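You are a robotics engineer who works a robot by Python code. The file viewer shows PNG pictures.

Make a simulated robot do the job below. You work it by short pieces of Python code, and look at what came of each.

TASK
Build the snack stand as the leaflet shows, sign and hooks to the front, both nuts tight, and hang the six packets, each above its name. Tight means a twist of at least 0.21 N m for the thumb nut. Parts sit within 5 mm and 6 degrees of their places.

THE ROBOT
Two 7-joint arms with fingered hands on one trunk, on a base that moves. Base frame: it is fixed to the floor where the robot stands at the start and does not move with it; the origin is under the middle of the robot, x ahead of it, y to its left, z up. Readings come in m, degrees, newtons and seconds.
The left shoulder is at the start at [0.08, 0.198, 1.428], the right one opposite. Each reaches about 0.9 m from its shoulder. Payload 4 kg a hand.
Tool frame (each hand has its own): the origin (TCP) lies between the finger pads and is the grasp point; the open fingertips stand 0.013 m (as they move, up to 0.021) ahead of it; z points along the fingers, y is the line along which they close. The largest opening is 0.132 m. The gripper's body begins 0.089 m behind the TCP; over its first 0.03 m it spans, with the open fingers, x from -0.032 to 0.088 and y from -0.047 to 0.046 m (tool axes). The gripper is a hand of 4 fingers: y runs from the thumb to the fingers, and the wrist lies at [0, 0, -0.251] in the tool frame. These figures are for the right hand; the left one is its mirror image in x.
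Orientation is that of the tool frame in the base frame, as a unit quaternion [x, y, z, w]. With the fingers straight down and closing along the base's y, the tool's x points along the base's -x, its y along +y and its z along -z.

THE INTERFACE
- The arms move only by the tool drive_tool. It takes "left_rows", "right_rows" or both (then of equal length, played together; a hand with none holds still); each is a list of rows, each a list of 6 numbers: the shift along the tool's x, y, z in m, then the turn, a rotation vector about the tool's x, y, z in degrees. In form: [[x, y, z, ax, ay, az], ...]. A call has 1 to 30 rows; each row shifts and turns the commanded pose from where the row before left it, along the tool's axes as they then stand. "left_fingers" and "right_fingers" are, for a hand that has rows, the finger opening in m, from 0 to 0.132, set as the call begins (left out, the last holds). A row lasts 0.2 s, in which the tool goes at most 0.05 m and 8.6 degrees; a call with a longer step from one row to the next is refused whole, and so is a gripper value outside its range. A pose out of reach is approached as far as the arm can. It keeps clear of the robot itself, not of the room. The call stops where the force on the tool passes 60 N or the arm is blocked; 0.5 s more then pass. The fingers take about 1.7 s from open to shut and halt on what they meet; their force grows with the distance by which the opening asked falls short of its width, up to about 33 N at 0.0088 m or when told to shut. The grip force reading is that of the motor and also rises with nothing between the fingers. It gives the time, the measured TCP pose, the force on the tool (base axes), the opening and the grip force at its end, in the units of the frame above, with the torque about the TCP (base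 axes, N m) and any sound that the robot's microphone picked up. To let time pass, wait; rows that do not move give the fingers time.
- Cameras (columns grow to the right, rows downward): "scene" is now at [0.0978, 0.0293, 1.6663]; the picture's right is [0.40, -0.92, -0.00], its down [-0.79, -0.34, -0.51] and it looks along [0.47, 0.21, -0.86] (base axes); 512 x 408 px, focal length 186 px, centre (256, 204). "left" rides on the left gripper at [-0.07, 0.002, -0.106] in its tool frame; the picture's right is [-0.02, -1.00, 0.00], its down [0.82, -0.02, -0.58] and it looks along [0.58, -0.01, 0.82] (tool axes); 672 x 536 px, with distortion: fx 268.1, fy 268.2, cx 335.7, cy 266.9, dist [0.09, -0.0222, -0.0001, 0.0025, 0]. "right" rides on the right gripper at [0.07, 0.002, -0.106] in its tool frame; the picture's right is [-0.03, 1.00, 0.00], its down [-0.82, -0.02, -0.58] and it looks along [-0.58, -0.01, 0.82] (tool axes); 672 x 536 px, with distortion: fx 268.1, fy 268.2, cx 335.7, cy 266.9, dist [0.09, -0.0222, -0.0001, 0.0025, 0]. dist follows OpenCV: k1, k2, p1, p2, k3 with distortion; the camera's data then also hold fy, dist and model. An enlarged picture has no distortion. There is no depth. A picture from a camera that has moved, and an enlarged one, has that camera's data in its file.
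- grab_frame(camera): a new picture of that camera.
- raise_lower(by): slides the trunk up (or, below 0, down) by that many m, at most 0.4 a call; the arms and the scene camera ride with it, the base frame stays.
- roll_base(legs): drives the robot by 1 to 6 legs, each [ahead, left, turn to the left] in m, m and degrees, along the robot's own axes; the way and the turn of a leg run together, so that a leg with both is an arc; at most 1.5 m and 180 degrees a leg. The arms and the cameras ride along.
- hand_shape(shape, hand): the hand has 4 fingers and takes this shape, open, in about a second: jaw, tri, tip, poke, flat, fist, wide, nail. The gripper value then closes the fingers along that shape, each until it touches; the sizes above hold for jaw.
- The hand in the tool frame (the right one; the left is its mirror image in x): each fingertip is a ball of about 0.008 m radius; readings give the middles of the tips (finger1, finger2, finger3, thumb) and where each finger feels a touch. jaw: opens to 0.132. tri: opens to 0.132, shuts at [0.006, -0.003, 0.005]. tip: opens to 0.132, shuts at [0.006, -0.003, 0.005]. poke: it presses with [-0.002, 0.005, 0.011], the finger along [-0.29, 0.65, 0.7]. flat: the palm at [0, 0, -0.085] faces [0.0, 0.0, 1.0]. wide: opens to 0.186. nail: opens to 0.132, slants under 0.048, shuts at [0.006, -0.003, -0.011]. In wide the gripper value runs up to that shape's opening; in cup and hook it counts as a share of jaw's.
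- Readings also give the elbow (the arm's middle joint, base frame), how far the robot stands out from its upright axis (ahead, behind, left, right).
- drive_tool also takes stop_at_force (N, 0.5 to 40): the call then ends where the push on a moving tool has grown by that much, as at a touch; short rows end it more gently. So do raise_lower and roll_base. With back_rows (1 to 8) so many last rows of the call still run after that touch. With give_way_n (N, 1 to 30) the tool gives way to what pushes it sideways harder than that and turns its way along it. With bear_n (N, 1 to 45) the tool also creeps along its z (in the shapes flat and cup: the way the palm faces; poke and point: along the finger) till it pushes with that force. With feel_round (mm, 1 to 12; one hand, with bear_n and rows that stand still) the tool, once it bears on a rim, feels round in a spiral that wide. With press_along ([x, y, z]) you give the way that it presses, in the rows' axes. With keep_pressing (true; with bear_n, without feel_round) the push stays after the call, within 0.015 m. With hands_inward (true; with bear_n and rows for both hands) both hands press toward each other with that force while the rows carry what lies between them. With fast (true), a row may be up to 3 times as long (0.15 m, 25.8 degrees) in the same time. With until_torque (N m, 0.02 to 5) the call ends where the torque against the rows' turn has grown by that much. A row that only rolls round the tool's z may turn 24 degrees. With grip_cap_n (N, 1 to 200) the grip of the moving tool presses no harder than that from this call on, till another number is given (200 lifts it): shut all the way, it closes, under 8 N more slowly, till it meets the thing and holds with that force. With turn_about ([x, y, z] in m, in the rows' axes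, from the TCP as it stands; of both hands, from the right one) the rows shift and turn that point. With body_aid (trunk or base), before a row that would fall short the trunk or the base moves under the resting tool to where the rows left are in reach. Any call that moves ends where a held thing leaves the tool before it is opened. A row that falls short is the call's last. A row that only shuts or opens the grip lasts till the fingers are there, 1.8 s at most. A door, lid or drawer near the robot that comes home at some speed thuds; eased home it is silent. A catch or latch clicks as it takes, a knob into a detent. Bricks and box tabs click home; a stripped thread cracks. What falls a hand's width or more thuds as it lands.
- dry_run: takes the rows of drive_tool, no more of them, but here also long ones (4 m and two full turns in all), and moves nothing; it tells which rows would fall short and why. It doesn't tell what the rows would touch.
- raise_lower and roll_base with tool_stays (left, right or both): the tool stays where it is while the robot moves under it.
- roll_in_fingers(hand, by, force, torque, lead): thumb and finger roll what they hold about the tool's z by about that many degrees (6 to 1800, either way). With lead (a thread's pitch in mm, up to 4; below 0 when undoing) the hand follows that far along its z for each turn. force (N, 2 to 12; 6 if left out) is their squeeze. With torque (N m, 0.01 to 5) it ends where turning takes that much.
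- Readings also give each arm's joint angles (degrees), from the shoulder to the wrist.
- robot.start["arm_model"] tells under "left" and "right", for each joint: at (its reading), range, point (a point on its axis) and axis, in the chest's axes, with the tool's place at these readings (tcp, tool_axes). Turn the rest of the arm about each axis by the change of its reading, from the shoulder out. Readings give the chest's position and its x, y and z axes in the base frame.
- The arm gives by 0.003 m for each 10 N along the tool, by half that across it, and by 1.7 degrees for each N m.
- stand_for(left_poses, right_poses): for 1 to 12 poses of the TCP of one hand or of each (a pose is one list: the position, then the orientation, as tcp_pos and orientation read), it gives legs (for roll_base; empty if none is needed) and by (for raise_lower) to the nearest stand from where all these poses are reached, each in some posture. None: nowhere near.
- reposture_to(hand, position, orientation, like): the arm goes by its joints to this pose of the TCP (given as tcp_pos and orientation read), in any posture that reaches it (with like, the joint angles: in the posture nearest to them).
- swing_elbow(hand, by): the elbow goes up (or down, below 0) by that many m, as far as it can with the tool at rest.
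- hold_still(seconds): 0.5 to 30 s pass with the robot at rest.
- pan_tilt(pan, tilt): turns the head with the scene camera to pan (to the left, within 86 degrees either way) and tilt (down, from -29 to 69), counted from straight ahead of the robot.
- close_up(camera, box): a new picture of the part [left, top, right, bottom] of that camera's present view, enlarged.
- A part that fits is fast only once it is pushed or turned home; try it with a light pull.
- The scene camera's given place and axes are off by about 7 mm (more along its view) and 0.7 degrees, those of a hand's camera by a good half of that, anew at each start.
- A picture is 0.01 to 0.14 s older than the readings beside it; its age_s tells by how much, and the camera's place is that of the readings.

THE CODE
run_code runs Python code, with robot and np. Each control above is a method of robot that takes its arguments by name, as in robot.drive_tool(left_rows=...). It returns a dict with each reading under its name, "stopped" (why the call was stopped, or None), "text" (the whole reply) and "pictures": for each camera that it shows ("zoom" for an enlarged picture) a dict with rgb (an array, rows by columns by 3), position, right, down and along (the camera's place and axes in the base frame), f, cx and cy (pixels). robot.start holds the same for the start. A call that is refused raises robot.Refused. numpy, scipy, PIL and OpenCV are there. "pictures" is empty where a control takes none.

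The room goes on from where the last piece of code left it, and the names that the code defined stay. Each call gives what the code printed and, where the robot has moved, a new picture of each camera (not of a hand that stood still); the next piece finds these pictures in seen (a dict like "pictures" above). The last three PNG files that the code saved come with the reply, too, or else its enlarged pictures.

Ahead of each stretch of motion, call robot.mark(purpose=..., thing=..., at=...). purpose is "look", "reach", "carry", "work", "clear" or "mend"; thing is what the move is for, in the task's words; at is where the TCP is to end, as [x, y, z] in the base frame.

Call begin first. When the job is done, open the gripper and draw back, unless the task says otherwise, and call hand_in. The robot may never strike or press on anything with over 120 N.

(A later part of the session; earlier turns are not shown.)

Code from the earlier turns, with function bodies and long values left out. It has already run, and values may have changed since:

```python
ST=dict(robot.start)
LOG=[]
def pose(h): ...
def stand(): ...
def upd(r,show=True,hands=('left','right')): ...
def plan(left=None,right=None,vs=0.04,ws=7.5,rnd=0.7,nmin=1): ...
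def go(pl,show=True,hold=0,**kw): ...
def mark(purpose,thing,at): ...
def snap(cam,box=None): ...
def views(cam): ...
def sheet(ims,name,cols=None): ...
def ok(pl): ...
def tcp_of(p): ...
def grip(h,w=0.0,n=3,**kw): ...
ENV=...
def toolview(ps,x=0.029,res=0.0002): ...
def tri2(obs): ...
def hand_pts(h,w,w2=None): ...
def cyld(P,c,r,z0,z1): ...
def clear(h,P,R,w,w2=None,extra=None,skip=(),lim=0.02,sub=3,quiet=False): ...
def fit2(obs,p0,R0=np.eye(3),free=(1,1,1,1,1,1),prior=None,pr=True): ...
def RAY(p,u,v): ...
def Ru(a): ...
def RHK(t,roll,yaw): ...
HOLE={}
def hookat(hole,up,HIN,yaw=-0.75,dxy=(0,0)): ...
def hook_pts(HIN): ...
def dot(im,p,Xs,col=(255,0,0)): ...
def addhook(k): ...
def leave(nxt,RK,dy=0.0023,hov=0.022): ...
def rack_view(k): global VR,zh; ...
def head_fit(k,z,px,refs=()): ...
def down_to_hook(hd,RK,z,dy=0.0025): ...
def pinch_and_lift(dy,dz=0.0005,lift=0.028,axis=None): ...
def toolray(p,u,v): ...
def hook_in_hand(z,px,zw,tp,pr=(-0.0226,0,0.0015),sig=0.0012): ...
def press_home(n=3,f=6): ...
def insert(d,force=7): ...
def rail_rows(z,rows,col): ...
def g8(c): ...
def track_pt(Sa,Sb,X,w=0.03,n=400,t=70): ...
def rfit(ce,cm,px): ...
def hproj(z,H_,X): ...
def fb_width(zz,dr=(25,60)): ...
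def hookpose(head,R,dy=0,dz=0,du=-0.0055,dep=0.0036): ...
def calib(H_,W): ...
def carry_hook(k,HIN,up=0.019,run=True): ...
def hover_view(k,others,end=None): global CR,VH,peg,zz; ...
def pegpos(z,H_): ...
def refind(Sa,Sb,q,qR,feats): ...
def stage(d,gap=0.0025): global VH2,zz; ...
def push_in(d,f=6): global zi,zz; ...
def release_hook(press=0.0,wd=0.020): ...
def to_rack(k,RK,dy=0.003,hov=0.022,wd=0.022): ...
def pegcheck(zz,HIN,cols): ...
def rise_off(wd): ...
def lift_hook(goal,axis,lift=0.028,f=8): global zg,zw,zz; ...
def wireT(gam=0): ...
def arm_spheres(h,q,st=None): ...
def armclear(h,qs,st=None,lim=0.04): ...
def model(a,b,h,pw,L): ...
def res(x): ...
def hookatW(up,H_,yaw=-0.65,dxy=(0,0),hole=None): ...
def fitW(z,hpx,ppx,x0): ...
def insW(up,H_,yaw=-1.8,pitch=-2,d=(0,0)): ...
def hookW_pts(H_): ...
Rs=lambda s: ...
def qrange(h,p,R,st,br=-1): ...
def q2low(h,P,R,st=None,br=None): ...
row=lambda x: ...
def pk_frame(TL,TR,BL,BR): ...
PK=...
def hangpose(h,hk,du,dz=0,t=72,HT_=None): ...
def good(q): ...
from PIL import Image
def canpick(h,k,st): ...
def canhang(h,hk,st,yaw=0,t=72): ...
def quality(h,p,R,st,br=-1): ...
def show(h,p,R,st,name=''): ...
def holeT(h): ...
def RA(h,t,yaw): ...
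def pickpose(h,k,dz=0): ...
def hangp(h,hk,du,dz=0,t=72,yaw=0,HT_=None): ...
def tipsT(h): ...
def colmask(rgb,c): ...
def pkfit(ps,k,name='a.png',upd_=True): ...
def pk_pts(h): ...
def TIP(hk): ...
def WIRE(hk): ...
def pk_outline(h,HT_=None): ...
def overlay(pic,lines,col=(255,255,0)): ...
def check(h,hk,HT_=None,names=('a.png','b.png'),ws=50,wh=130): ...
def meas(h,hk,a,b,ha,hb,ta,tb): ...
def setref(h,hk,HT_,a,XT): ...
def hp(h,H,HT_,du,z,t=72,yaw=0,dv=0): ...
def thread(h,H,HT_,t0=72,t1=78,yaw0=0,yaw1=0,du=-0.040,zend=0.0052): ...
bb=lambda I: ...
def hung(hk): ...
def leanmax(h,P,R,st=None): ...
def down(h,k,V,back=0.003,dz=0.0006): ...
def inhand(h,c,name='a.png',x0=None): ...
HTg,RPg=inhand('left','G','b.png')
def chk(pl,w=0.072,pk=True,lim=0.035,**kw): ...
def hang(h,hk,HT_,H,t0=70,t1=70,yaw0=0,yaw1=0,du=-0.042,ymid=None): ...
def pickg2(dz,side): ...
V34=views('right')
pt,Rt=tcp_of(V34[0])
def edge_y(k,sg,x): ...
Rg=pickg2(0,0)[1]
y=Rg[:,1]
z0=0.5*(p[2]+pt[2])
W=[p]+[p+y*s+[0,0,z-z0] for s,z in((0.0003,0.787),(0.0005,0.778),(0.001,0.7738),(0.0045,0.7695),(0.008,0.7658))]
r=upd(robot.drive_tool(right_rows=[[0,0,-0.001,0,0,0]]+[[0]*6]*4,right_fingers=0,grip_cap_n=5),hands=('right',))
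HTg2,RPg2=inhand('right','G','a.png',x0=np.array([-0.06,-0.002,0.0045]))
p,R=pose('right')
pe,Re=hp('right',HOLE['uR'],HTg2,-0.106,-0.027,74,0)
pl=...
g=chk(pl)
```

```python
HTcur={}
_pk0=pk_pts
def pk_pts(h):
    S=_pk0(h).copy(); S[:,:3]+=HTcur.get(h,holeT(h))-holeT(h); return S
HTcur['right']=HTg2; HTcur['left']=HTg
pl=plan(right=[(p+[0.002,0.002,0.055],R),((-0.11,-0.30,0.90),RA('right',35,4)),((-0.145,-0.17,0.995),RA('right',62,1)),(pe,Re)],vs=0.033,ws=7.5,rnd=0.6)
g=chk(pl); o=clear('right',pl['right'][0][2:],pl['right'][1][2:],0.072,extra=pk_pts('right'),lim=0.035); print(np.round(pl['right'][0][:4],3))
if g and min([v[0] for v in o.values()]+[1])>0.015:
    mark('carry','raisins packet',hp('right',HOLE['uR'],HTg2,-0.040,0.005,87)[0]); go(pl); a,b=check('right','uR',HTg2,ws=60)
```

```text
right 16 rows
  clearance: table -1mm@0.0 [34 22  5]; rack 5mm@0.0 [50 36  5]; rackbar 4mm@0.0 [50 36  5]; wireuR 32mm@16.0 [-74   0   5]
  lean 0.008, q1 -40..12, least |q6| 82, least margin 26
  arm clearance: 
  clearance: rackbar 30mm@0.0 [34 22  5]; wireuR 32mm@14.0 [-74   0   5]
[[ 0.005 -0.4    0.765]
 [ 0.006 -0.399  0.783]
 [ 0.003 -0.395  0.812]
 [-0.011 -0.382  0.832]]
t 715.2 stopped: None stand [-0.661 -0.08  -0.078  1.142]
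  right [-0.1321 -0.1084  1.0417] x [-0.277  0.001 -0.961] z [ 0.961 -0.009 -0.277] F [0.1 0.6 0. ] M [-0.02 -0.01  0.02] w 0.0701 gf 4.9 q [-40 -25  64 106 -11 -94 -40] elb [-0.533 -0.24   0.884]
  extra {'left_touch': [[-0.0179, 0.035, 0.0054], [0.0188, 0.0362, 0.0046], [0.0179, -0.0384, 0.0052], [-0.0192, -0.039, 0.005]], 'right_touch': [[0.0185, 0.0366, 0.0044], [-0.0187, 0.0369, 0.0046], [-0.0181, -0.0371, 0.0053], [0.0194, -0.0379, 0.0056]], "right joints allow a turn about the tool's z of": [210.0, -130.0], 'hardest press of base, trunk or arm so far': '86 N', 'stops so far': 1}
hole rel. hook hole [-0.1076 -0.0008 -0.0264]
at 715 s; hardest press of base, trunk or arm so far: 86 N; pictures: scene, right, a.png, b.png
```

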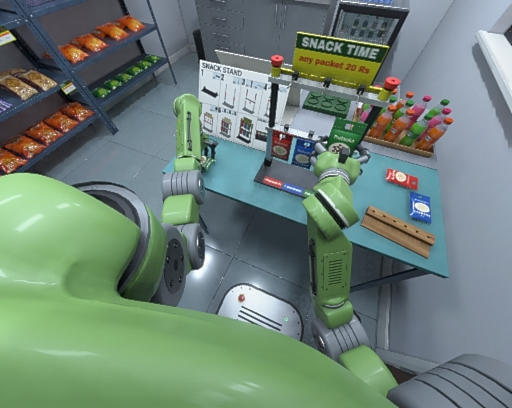

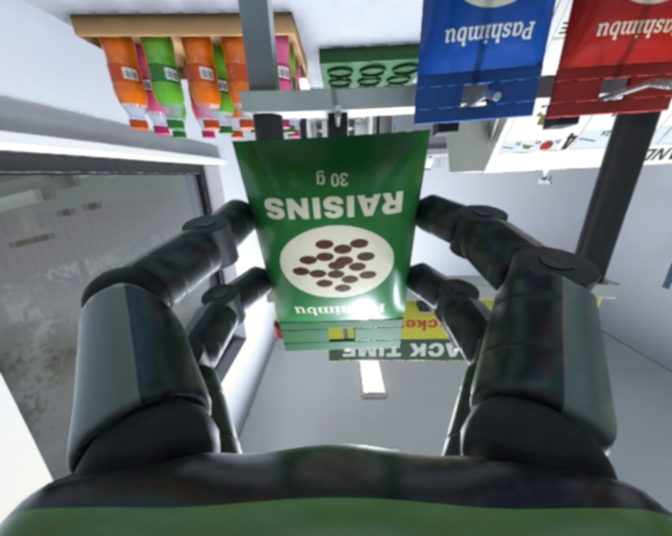

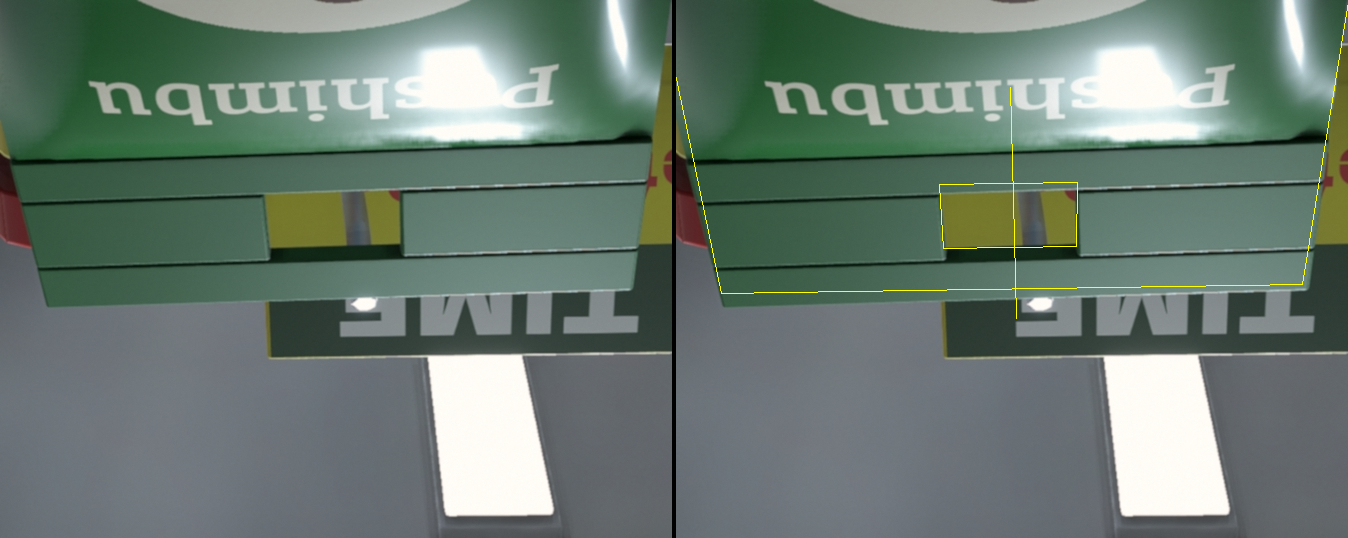

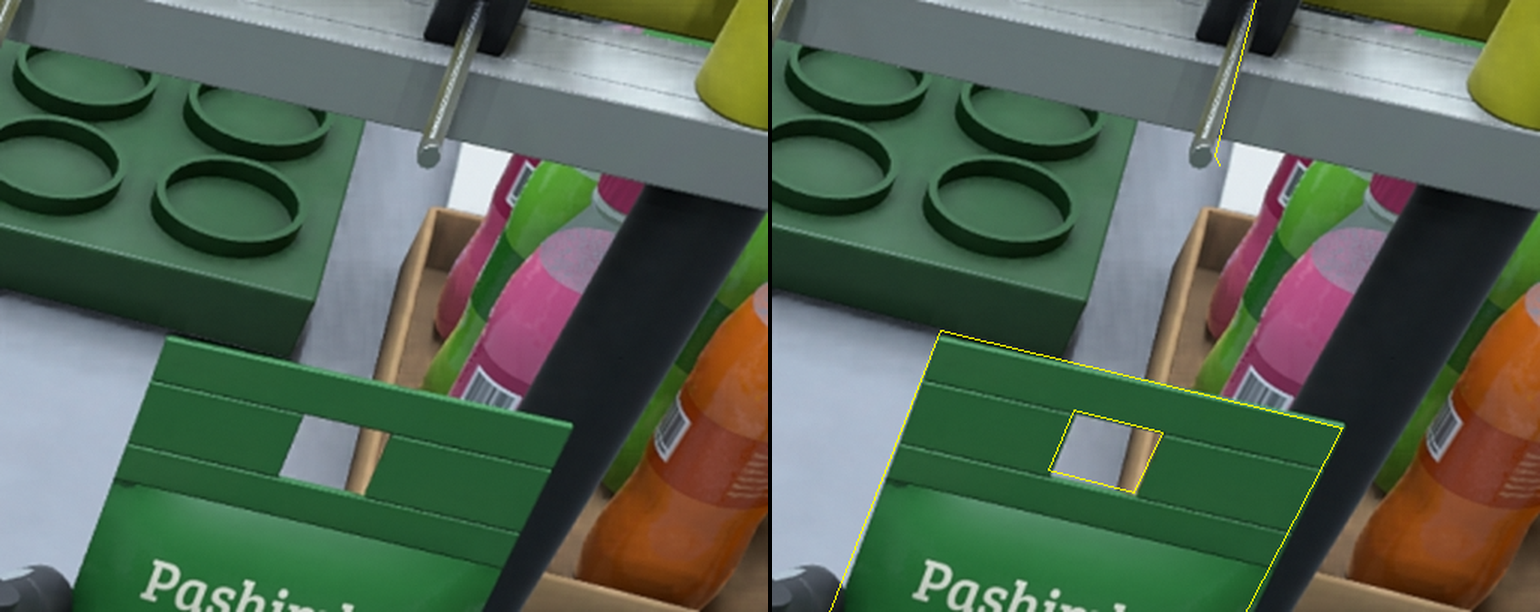

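```python
def thread(h,H,HT_,t0=72,t1=78,yaw0=0,yaw1=0,du=-0.040,zend=0.0050):
    W=[(-0.0765,0.0122,0),(-0.069,0.0095,0),(-0.062,0.0072,0.15),(-0.054,0.0068,0.45),(-0.046,0.0065,0.8),(du,0.006,1),(du,zend,1)]
    ps=[pose(h)]+[hp(h,H,HT_,u_,z_,t0+(t1-t0)*s,yaw0+(yaw1-yaw0)*s,dv=SLOPE[0]*(u_+0.0755)) for u_,z_,s in W]
    return {h:(np.array([x[0] for x in ps]),np.array([x[1] for x in ps]))}
HTm,XT=meas('right','uR',a,b,(334,225),(334,454),(365,302),(428,154))
Hh=setref('right','uR',HTm,a,XT); print(Hh-HOLE['uR'],HTm-HTg2)
SLOPE=[-0.0027/0.0755]
r=hang('right','uR',HTm,Hh,76,86,0,0,du=-0.040); a,b=check('right','uR',HTm,ws=75,wh=200)
```

```text
hole [-0.1111 -0.1082  1.0993] [0.13 0.13] in tool [-0.0611  0.0003  0.0061] | tip [-0.0745 -0.1041  1.1373] [0.1 0.1] minus model [ 3.3  3.7 -0.5]
[ 0.0042  0.0036 -0.0009] [ 0.0001 -0.0001  0.0006]
  lean 0.000, q1 -40..-37, least |q6| 82, least margin 35
  lean 0.000, q1 -37..-32, least |q6| 58, least margin 39
  clearance: 
  clearance: 
before the tip: hole at [-0.0824  0.      0.0145] None
t 719.5 stopped: None stand [-0.66  -0.079 -0.078  1.148]
  right [-0.05   -0.107   1.0686] x [-0.069 -0.006 -0.998] z [ 0.997 -0.02  -0.069] F [-0.9 -0.2 -0.8] M [-0.01 -0.05 -0.02] w 0.0701 gf 5.2 q [-32 -14  57  95 -20 -70 -46] elb [-0.496 -0.228  0.885]
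  extra {'left_touch': [[-0.0185, 0.0349, 0.0049], [0.0192, 0.0357, 0.0055], [0.0177, -0.038, 0.0049], [-0.0193, -0.0393, 0.0047]], 'right_touch': [[0.0181, 0.037, 0.005], [-0.0186, 0.0372, 0.005], [-0.0189, -0.0364, 0.0048], [0.0187, -0.0375, 0.0051]], "right joints allow a turn about the tool's z of": [220.0, -130.0], 'hardest press of base, trunk or arm so far': '86 N', 'stops so far': 1}
hole rel. hook hole [-0.0375  0.0017  0.0038]
at 720 s; hardest press of base, trunk or arm so far: 86 N; pictures: scene, right, a.png, b.png
```

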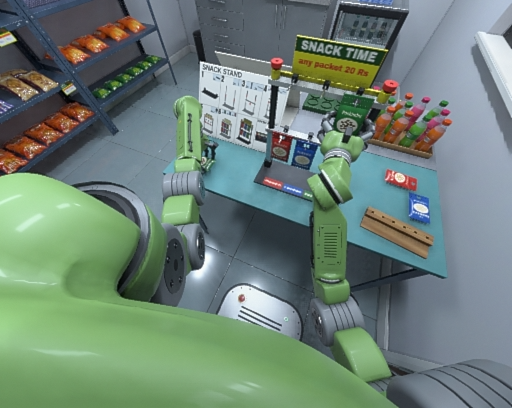

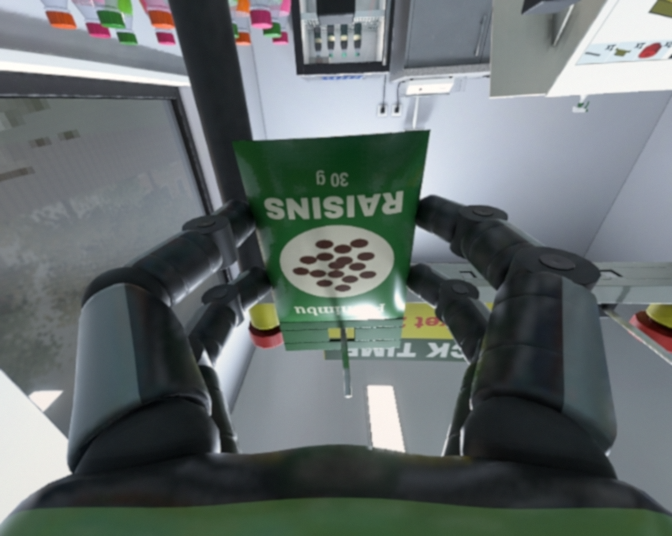

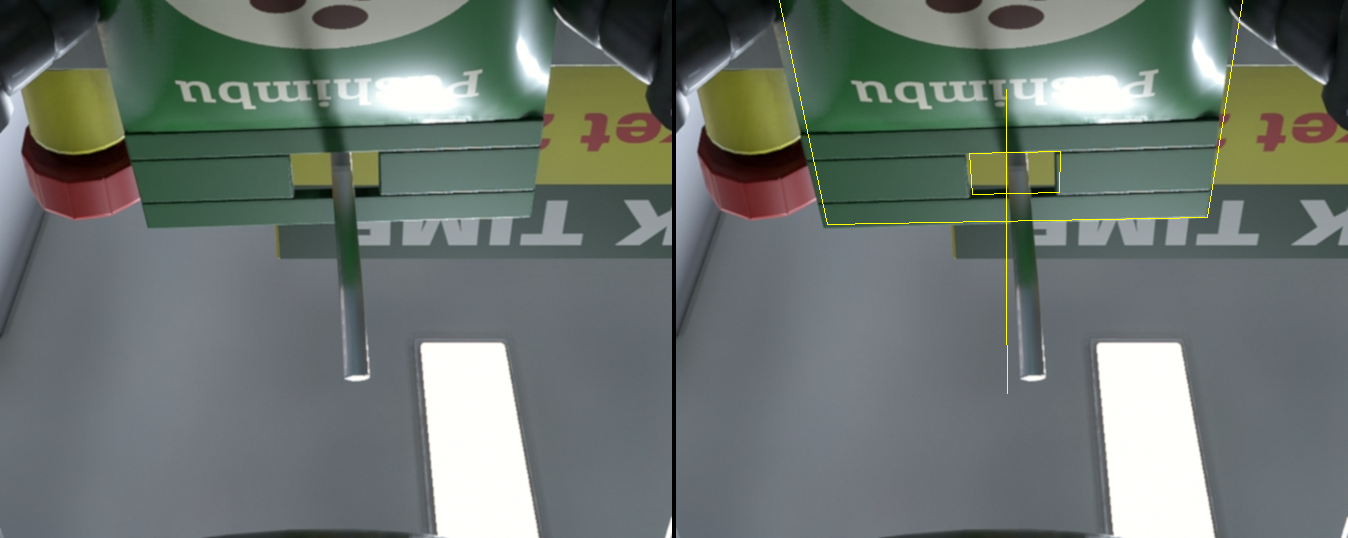

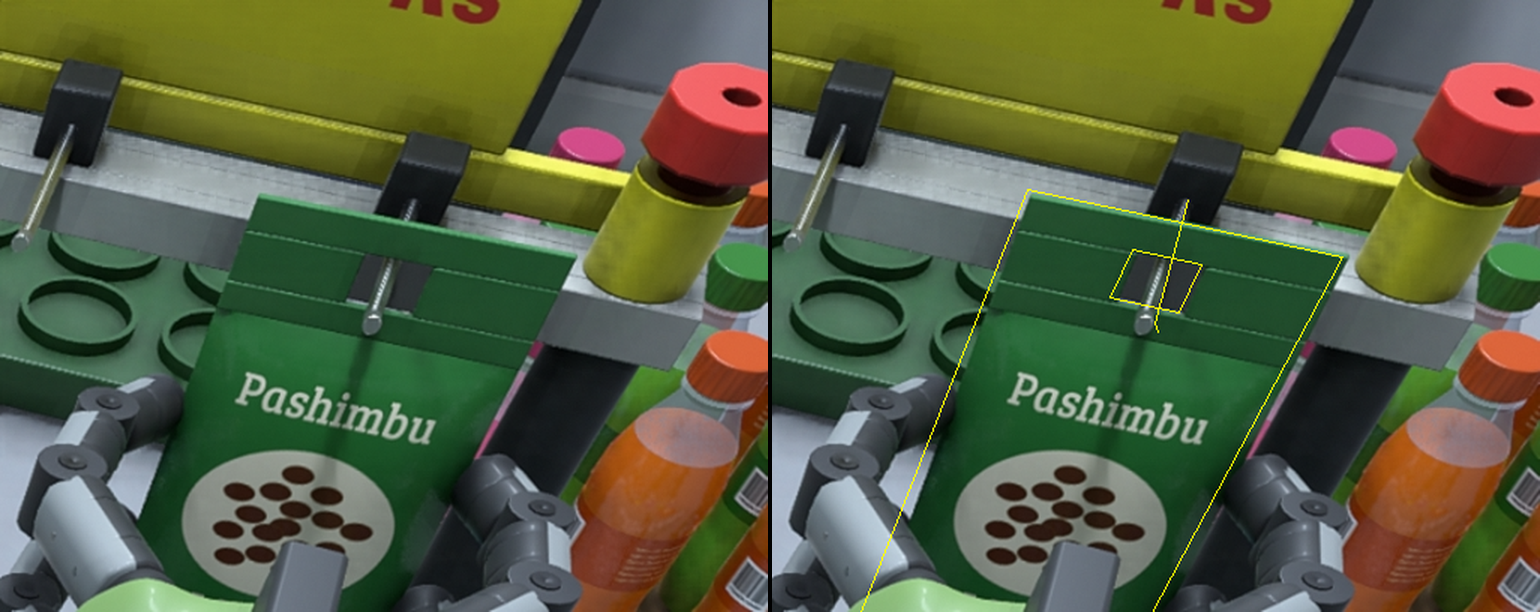

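```python
p,R=pose('right'); mark('clear','raisins packet',p+[-0.045,-0.01,0])
r=grip('right',0.094,n=3); hung('uR')
Image.fromarray(snap('scene',[255,80,400,196])['rgb']).resize((1024,816),Image.LANCZOS).save('a.png')
def pickb(k,dz,back=0.005):
    pp,Rp=pickpose('right',k,dz); return pp+Rp@[back,0,0],Rp
p,R=pose('right'); pb,Rb=pickb('B2',0.025)
pl=plan(right=[(p+[-0.05,0,-0.002],R),((-0.135,-0.24,1.0),RA('right',60,0)),((-0.07,-0.43,0.88),RA('right',22,0)),(pb+[-0.004,0.003,0.03],Rb),(pb,Rb)],vs=0.04,rnd=0.7)
g=chk(pl,w=0.094,pk=False); print(g); show('right',*pickb('B2',0),stand(),'B2')
pl2={'right':(np.r_[pl['right'][0],[pickb('B2',0)[0]]],np.r_[pl['right'][1],[Rb]])}; print(ok(pl2))
```

```text
t 721.5 stopped: None stand [-0.66  -0.079 -0.078  1.148]
  right [-0.0501 -0.1069  1.0687] x [-0.07  -0.006 -0.998] z [ 0.997 -0.021 -0.07 ] F [ 0.1 -0.5 -0.6] M [ 0.01  0.01 -0.03] w 0.0926 gf 0.0 q [-32 -14  57  95 -20 -70 -46] elb [-0.496 -0.228  0.885]
  extra {'left_mean force': [0.01, 0.21, 0.03], 'left_touch': [[-0.0188, 0.0346, 0.0048], [0.0192, 0.0356, 0.0046], [0.0186, -0.0379, 0.0048], [-0.019, -0.039, 0.0042]], 'right_mean force': [-0.09, 0.01, -0.16], "right joints allow a turn about the tool's z of": [220.0, -130.0], 'hardest press of base, trunk or arm so far': '86 N', 'stops so far': 1}
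right 16 rows
  clearance: urail 27mm@0.0 [-18  55   5]; pkuR 8mm@0.0 [-18 -55   5]; postR 23mm@0.0 [-18 -55   5]; rackbar 30mm@16.0 [18 55  5]; table 26mm@16.0 [18 55  5]
  lean 0.017, q1 -34..22, least |q6| 58, least margin 25
  arm clearance: 
True
B2 [24.684, 21.728, 0.0, 102.16, 62.498] [  22   63    3   27   37 -113  -74] GOOD
True
at 722 s; hardest press of base, trunk or arm so far: 86 N; pictures: scene, right, a.png
```

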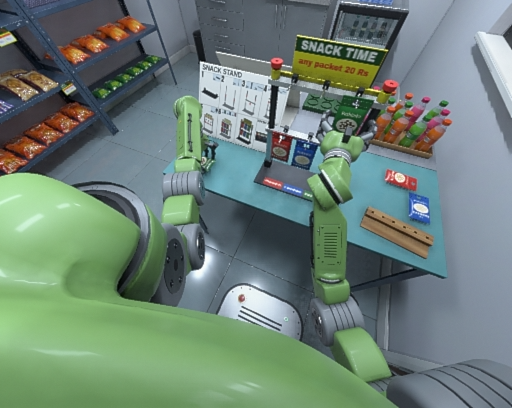

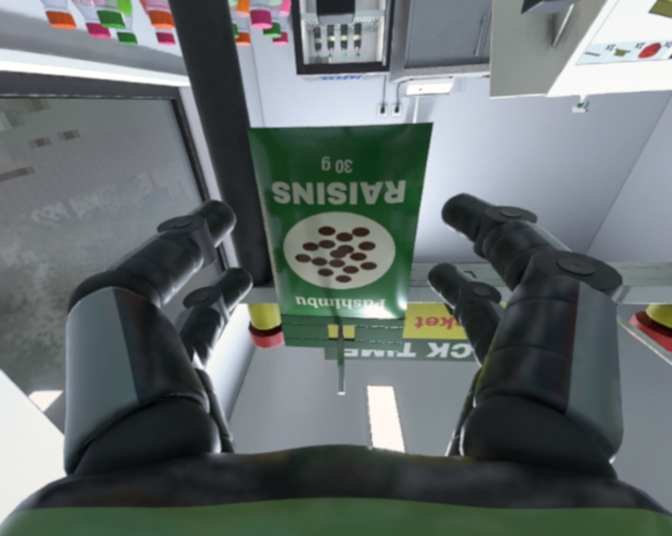

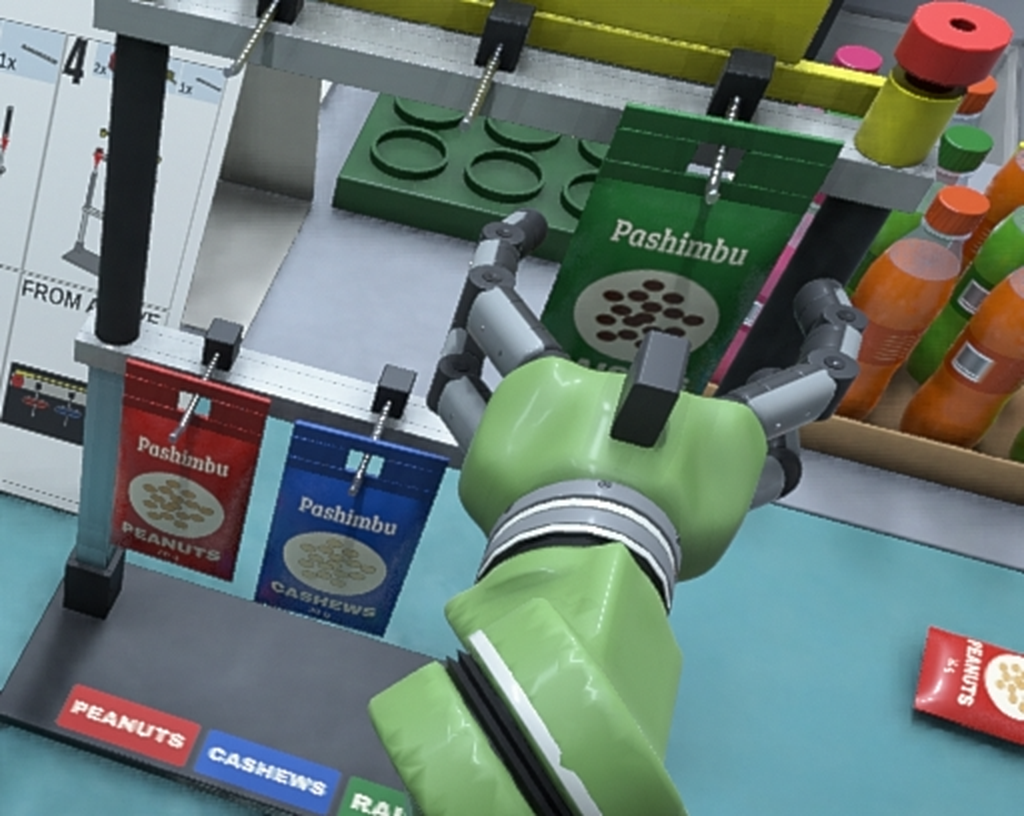

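```python
mark('reach','cashews packet',pickb('B2',0)[0]); go(pl)
V35=views('right'); pkfit(V35,'B2','a.png'); print(np.round(pickb('B2',0)[0]-pose('right')[0],4))
ims=[]
for i in range(2): ims.append(Image.fromarray(snap('scene',[262,122,362,202])['rgb']))
sheet([i.resize((768,612),Image.LANCZOS) for i in ims],'b.png')
```

```text
t 725.9 stopped: None stand [-0.658 -0.081 -0.078  1.149]
  right [ 0.0005 -0.5091  0.7887] x [-1.     0.005 -0.   ] z [ 0.     0.002 -1.   ] F [ 0.4 -0.2 -0.8] M [ 0.05  0.03 -0.02] w 0.0926 gf 0.1 q [  22   61   16   15   37 -113  -74] elb [-0.287 -0.398  1.066]
  extra {'left_touch': [[-0.0184, 0.0354, 0.0056], [0.0184, 0.0353, 0.0045], [0.018, -0.0387, 0.0052], [-0.0186, -0.0393, 0.0046]], "right joints allow a turn about the tool's z of": [250.0, -100.0], 'hardest press of base, trunk or arm so far': '86 N', 'stops so far': 1}
B2 hole [ 0.0742 -0.5102  0.7605] heading -0.5 score 0.69 change mm [ 0.9 -0.8  0. ]
[-0.0013 -0.0004 -0.0237]
at 726 s; hardest press of base, trunk or arm so far: 86 N; pictures: scene, right, a.png, b.png
```

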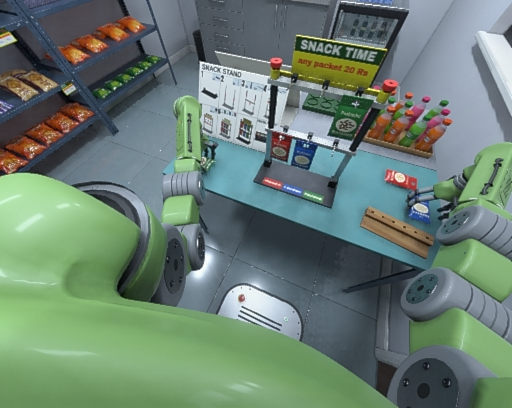

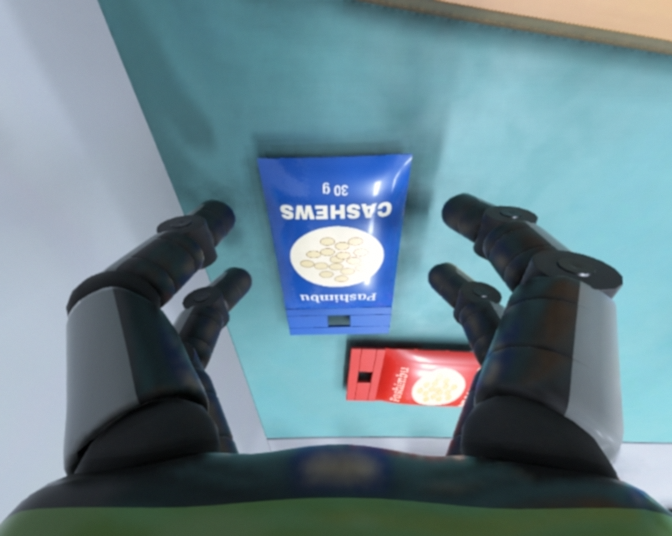

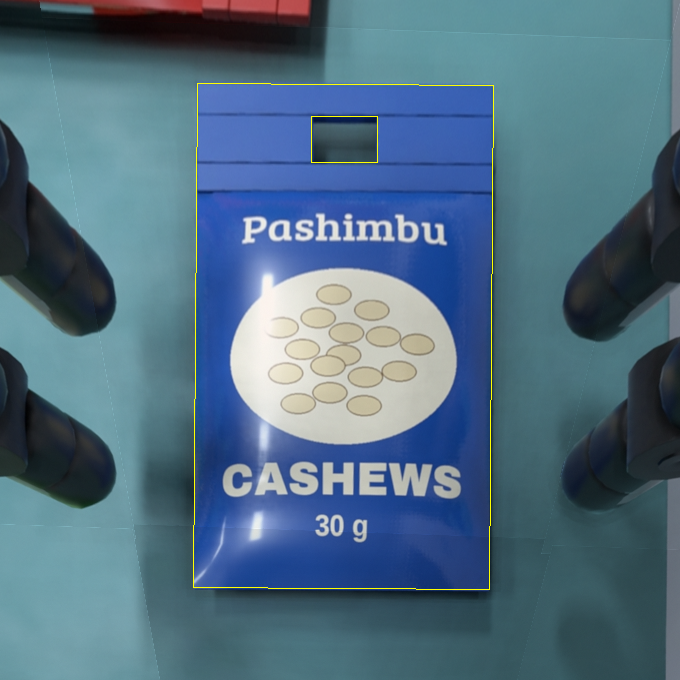

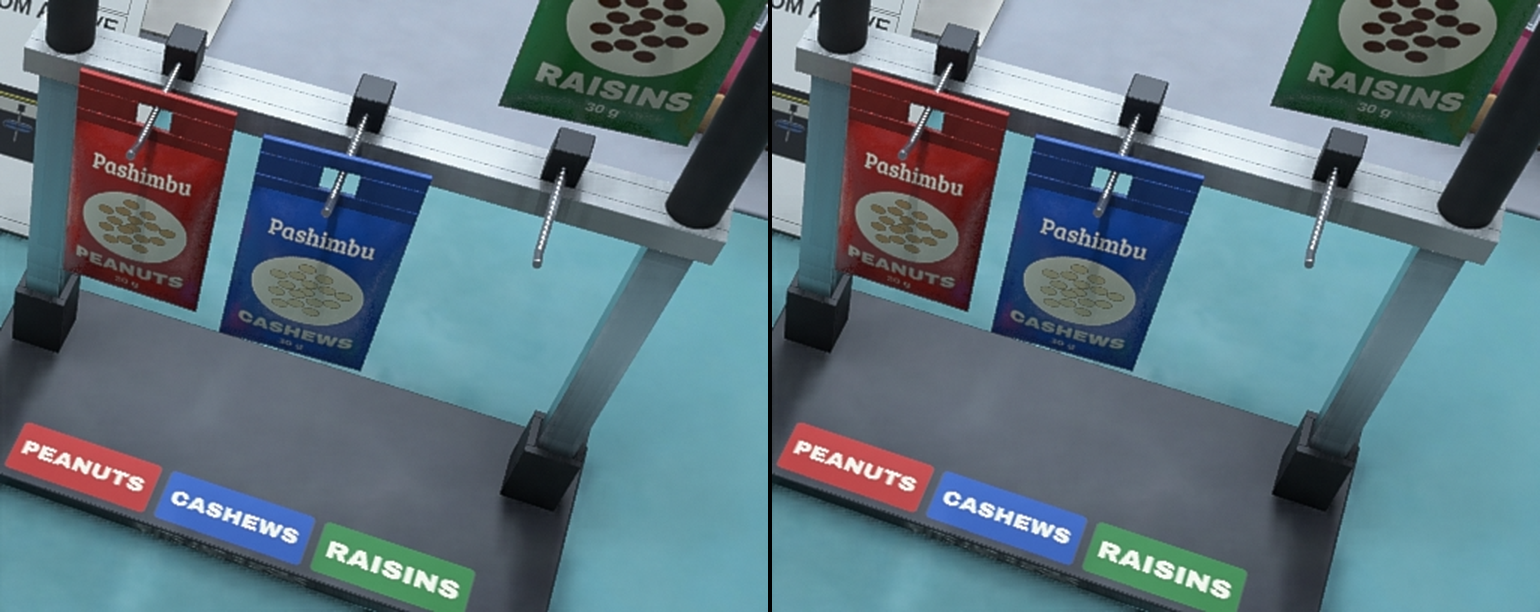

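```python
pic=LOG[-1]
for hk,uv in(('lL',(154,117)),('lM',(340,180))):
    o,d=RAY(pic,uv[0]/1.5,uv[1]/1.5); X=o+d*(HOLE[hk][2]+0.0015-o[2])/d[2]; print(hk,np.round(X-HOLE[hk],4))
pl={'right':down('right','B2',V35,back=0.005,dz=0.0009)}
r=go(pl,stop_at_force=4)
if abs(pose('right')[0][2]-0.7652)<0.0025:
    r=grip('right',0.0,n=5,grip_cap_n=5); HTb2,RPb2=inhand('right','B','a.png'); HTcur['right']=HTb2
```

```text
lL [-0.0388  0.0008  0.0015]
lM [-0.045   0.0004  0.0015]
t 728.1 stopped: None stand [-0.658 -0.081 -0.078  1.149]
  right [-0.0009 -0.5069  0.7653] x [-1.     0.003 -0.002] z [ 0.002 -0.    -1.   ] F [-0.3 -0.5 -0.5] M [0.04 0.02 0.  ] w 0.0926 gf 0.1 q [  22   60   14   16   35 -110  -76] elb [-0.289 -0.396  1.054]
  extra {'left_touch': [[-0.0171, 0.0343, 0.0054], [0.0188, 0.0354, 0.0049], [0.0182, -0.0382, 0.0049], [-0.019, -0.0388, 0.0053]], "right joints allow a turn about the tool's z of": [250.0, -100.0], 'hardest press of base, trunk or arm so far': '86 N', 'stops so far': 1}
t 730.4 stopped: None stand [-0.658 -0.081 -0.078  1.149]
  right [-0.0011 -0.5074  0.7651] x [-1.     0.005 -0.002] z [ 0.002 -0.    -1.   ] F [-0.8 -0.4  0. ] M [-0.01  0.04 -0.01] w 0.0709 gf 5.0 q [  22   61   13   16   35 -110  -76] elb [-0.289 -0.396  1.054]
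  extra {'left_mean force': [-0.02, -0.18, 0.01], 'left_touch': [[-0.018, 0.0348, 0.0052], [0.0189, 0.0356, 0.005], [0.0182, -0.0379, 0.0052], [-0.0189, -0.0382, 0.0049]], 'right_mean force': [-0.01, 0.02, -0.21], 'right_touch': [[0.0178, 0.0354, 0.0045], [-0.0175, 0.0358, 0.0048], [-0.0176, -0.0385, 0.0047], [0.0191, -0.0389, 0.0042]], "right joints allow a turn about the tool's z of": [250.0, -100.0], 'hardest press of base, trunk or arm so far': '86 N', 'stops so far': 1}
right hole in tool [-0.0741 -0.0014  0.0059] rot [-0.3  0.2 -0.4] n 89 med res 0.29 px
at 730 s; hardest press of base, trunk or arm so far: 86 N; pictures: scene, right, a.png
```

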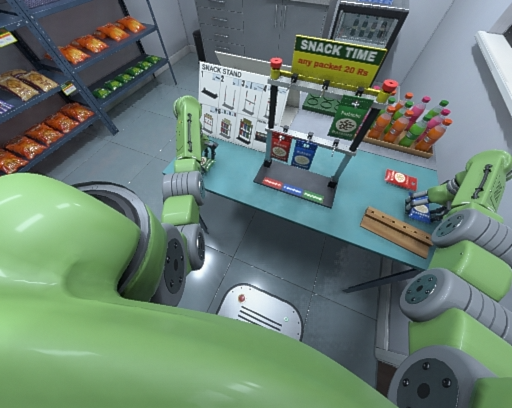

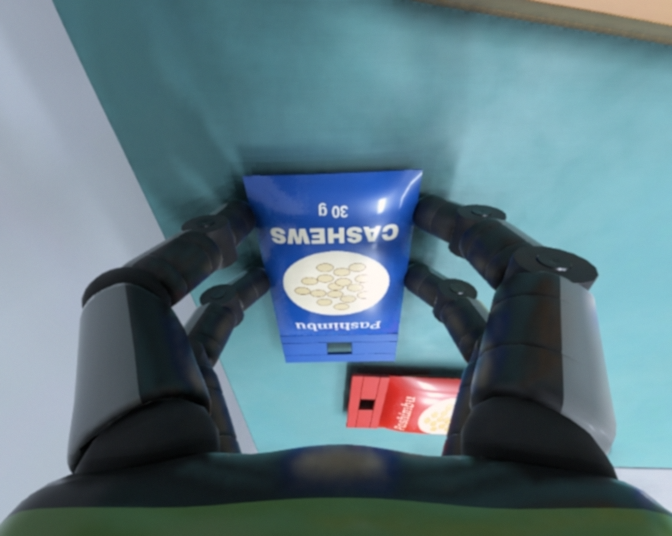

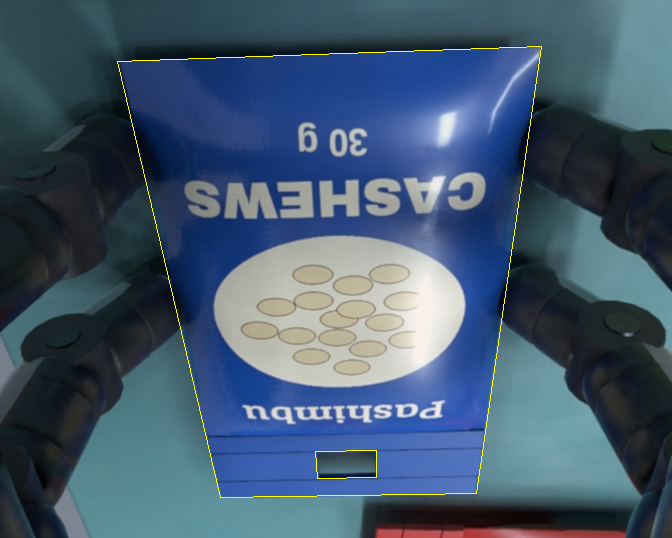

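```python
ENV['pklM']=(HOLE['lM']+[-0.056,-0.037,-0.112],HOLE['lM']+[-0.037,0.037,0.016])
p,R=pose('left'); HTg,RPg=inhand('left','G',None); HTcur['left']=HTg
pe,Re=hp('left',HOLE['lR'],HTg,-0.106,-0.026,70,-2)
pl=plan(left=[(p+[-0.002,-0.004,0.045],R),((-0.15,0.24,0.84),RA('left',30,42)),((-0.155,0.06,0.865),RA('left',58,8)),(pe,Re)],vs=0.035,ws=7.5,rnd=0.7)
g=chk(pl); o=clear('left',pl['left'][0][2:],pl['left'][1][2:],0.072,extra=pk_pts('left'),lim=0.035)
if g and min([v[0] for v in o.values()]+[1])>0.015:
    mark('carry','raisins packet',hp('left',HOLE['lR'],HTg,-0.043,0.005,70,3)[0]); go(pl); a,b=check('left','lR',HTg,ws=55)
```

```text
left hole in tool [0.0748 0.0005 0.0063] rot [-0.4  0.   1.6] n 89 med res 0.27 px
left 21 rows
  clearance: table -0mm@0.0 [-20 -21   6]; pklL 31mm@13.3 [88 37  6]; wirelM 34mm@18.7 [ 88 -35   6]; wirelR 31mm@21.0 [88  1  6]
  lean 0.016, q1 -46..30, least |q6| 62, least margin 23
  arm clearance: 
  clearance: pklL 31mm@11.3 [88 37  6]; wirelM 34mm@16.7 [ 88 -35   6]; wirelR 31mm@19.0 [88  1  6]
t 735.8 stopped: None stand [-0.659 -0.081 -0.078  1.148]
  left [-0.138  -0.1069  0.866 ] x [ 0.344 -0.018  0.939] z [ 0.938 -0.045 -0.345] F [ 0.2 -0.  -1. ] M [ 0.02 -0.   -0.01] w 0.0711 gf 4.7 q [-46 -23  38 104 -25 -75 -27] elb [-0.576  0.11   0.841]
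  extra {'left_touch': [[-0.0183, 0.035, 0.0051], [0.019, 0.0355, 0.005], [0.018, -0.0383, 0.0057], [-0.0194, -0.0394, 0.0065]], 'right_touch': [[0.0183, 0.0347, 0.0053], [-0.0176, 0.036, 0.0051], [-0.018, -0.0384, 0.0053], [0.0193, -0.039, 0.0049]], "left joints allow a turn about the tool's z of": [150.0, -200.0], 'hardest press of base, trunk or arm so far': '86 N', 'stops so far': 1}
hole rel. hook hole [-0.1035 -0.002  -0.0271]
at 736 s; hardest press of base, trunk or arm so far: 86 N; pictures: scene, left, a.png, b.png
```

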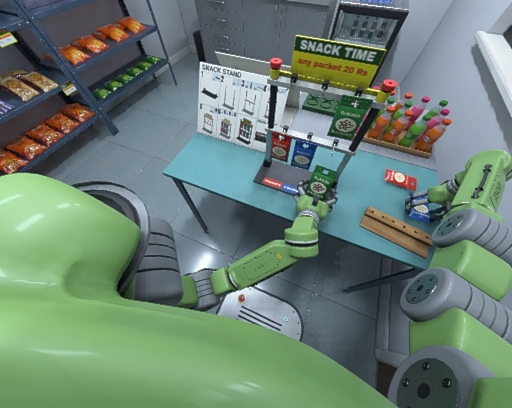

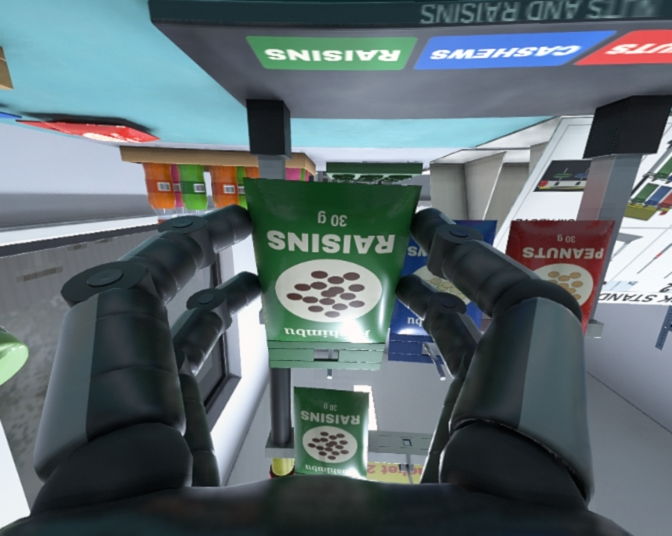

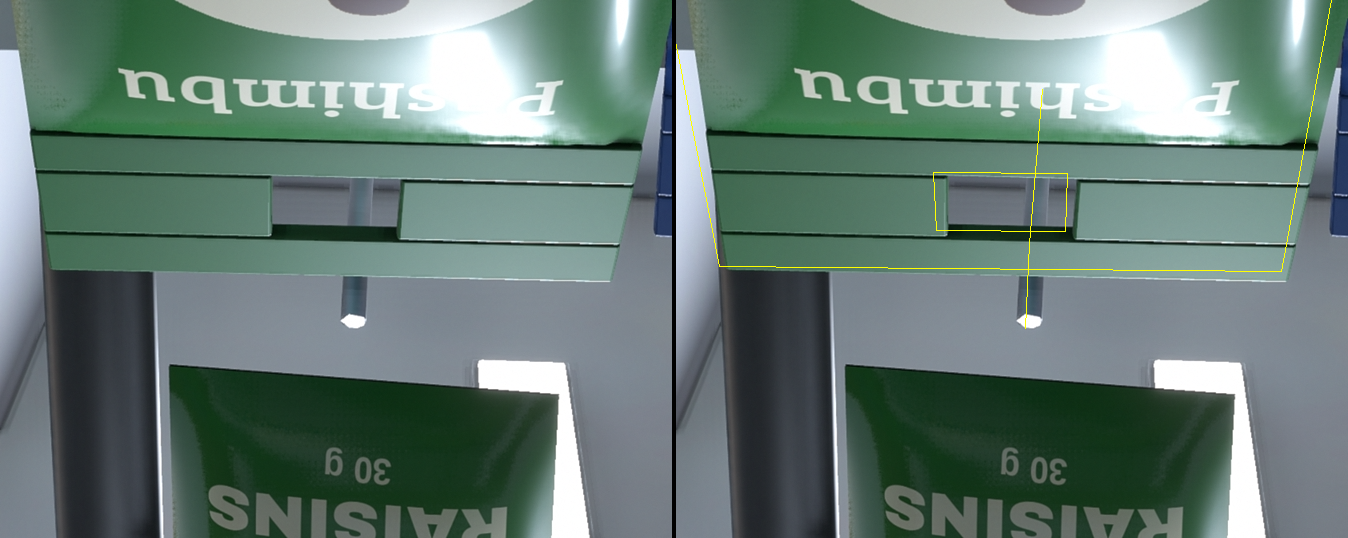

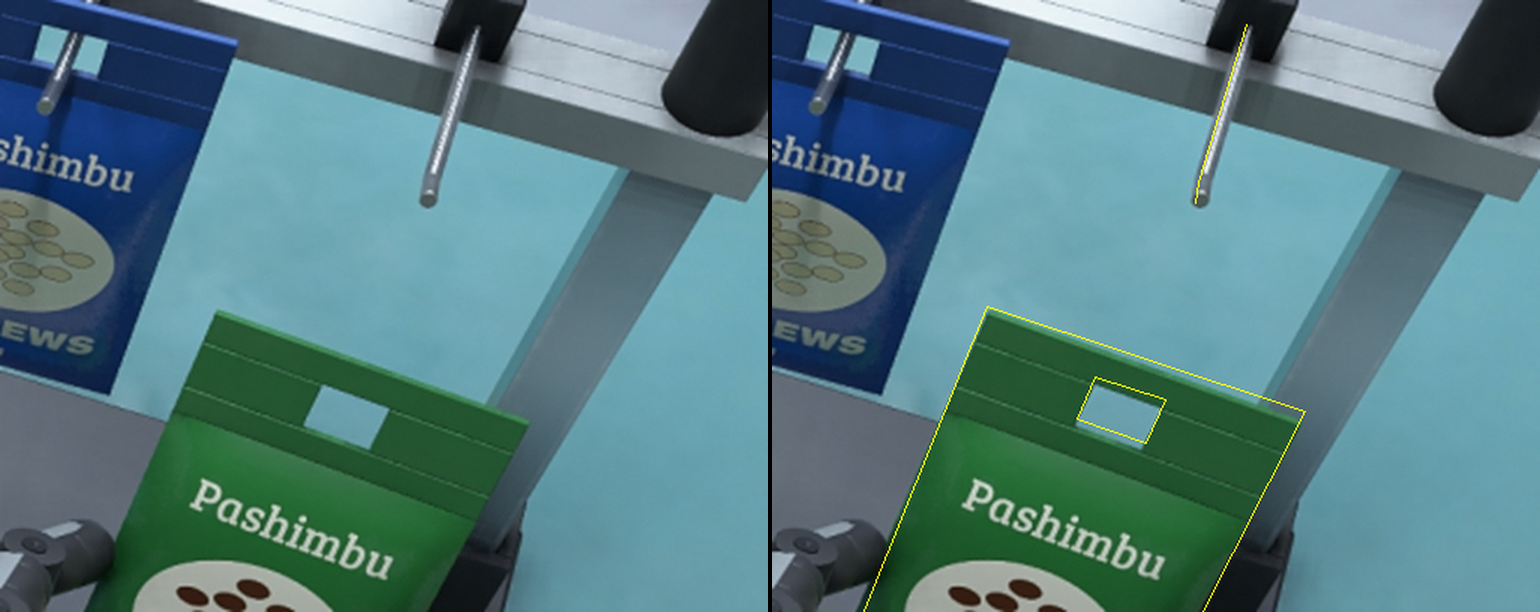

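```python
HTm,XT=meas('left','lR',a,b,(336,208.5),(346.5,416.5),(353,321),(428,199))
Hh=setref('left','lR',HTm,a,XT); print(Hh-HOLE['lR'],HTm-HTg)
SLOPE=[0.0]
r=hang('left','lR',HTm,Hh,70,70,-2,3,du=-0.043,ymid=0); a,b=check('left','lR',HTm,ws=70,wh=260)
```

```text
hole [-0.1082 -0.1083  0.9338] [0.75 0.75] in tool [0.0737 0.0011 0.0057] | tip [-0.0766 -0.1074  0.9737] [0.59 0.59] minus model [ 1.7 -0.1  0. ]
[ 0.0016 -0.0014 -0.0001] [-0.0011  0.0006 -0.0006]
  lean 0.000, q1 -46..-44, least |q6| 61, least margin 39
  lean 0.000, q1 -44..-41, least |q6| 63, least margin 45
  clearance: pklM 3mm@6.0 [ 18 -44   5]
  clearance: pklM 0mm@0.0 [ 18 -52   5]
before the tip: hole at [-0.0873  0.0013  0.0108] None
t 739.4 stopped: stopped in row 6 (left hand): the held thing left the tool; the commanded pose is now the measured one stand [-0.659 -0.081 -0.078  1.148]
  left [-0.0788 -0.1091  0.9049] x [0.338 0.01  0.941] z [ 0.941  0.025 -0.338] F [-0.1  0.7 -0.7] M [0.01 0.02 0.02] w 0.0642 gf 5.3 q [-41 -12  40  95 -22 -79 -30] elb [-0.526  0.065  0.853]
  extra {'left_touch': [None, [0.0189, 0.0369, 0.005], [0.0189, -0.0373, 0.0062], None], 'right_touch': [[0.0176, 0.035, 0.0049], [-0.0184, 0.0356, 0.0057], [-0.0181, -0.0379, 0.0055], [0.0183, -0.0385, 0.0053]], "left joints allow a turn about the tool's z of": [140.0, -200.0], 'hardest press of base, trunk or arm so far': '86 N', 'stops so far': 1, 'stopped in row 6 (left hand)': 'the held thing left the tool; the commanded pose is now the measured one'}
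hole rel. hook hole [-0.0457 -0.0016  0.0112]
at 740 s; hardest press of base, trunk or arm so far: 86 N; pictures: scene, left, a.png, b.png
```

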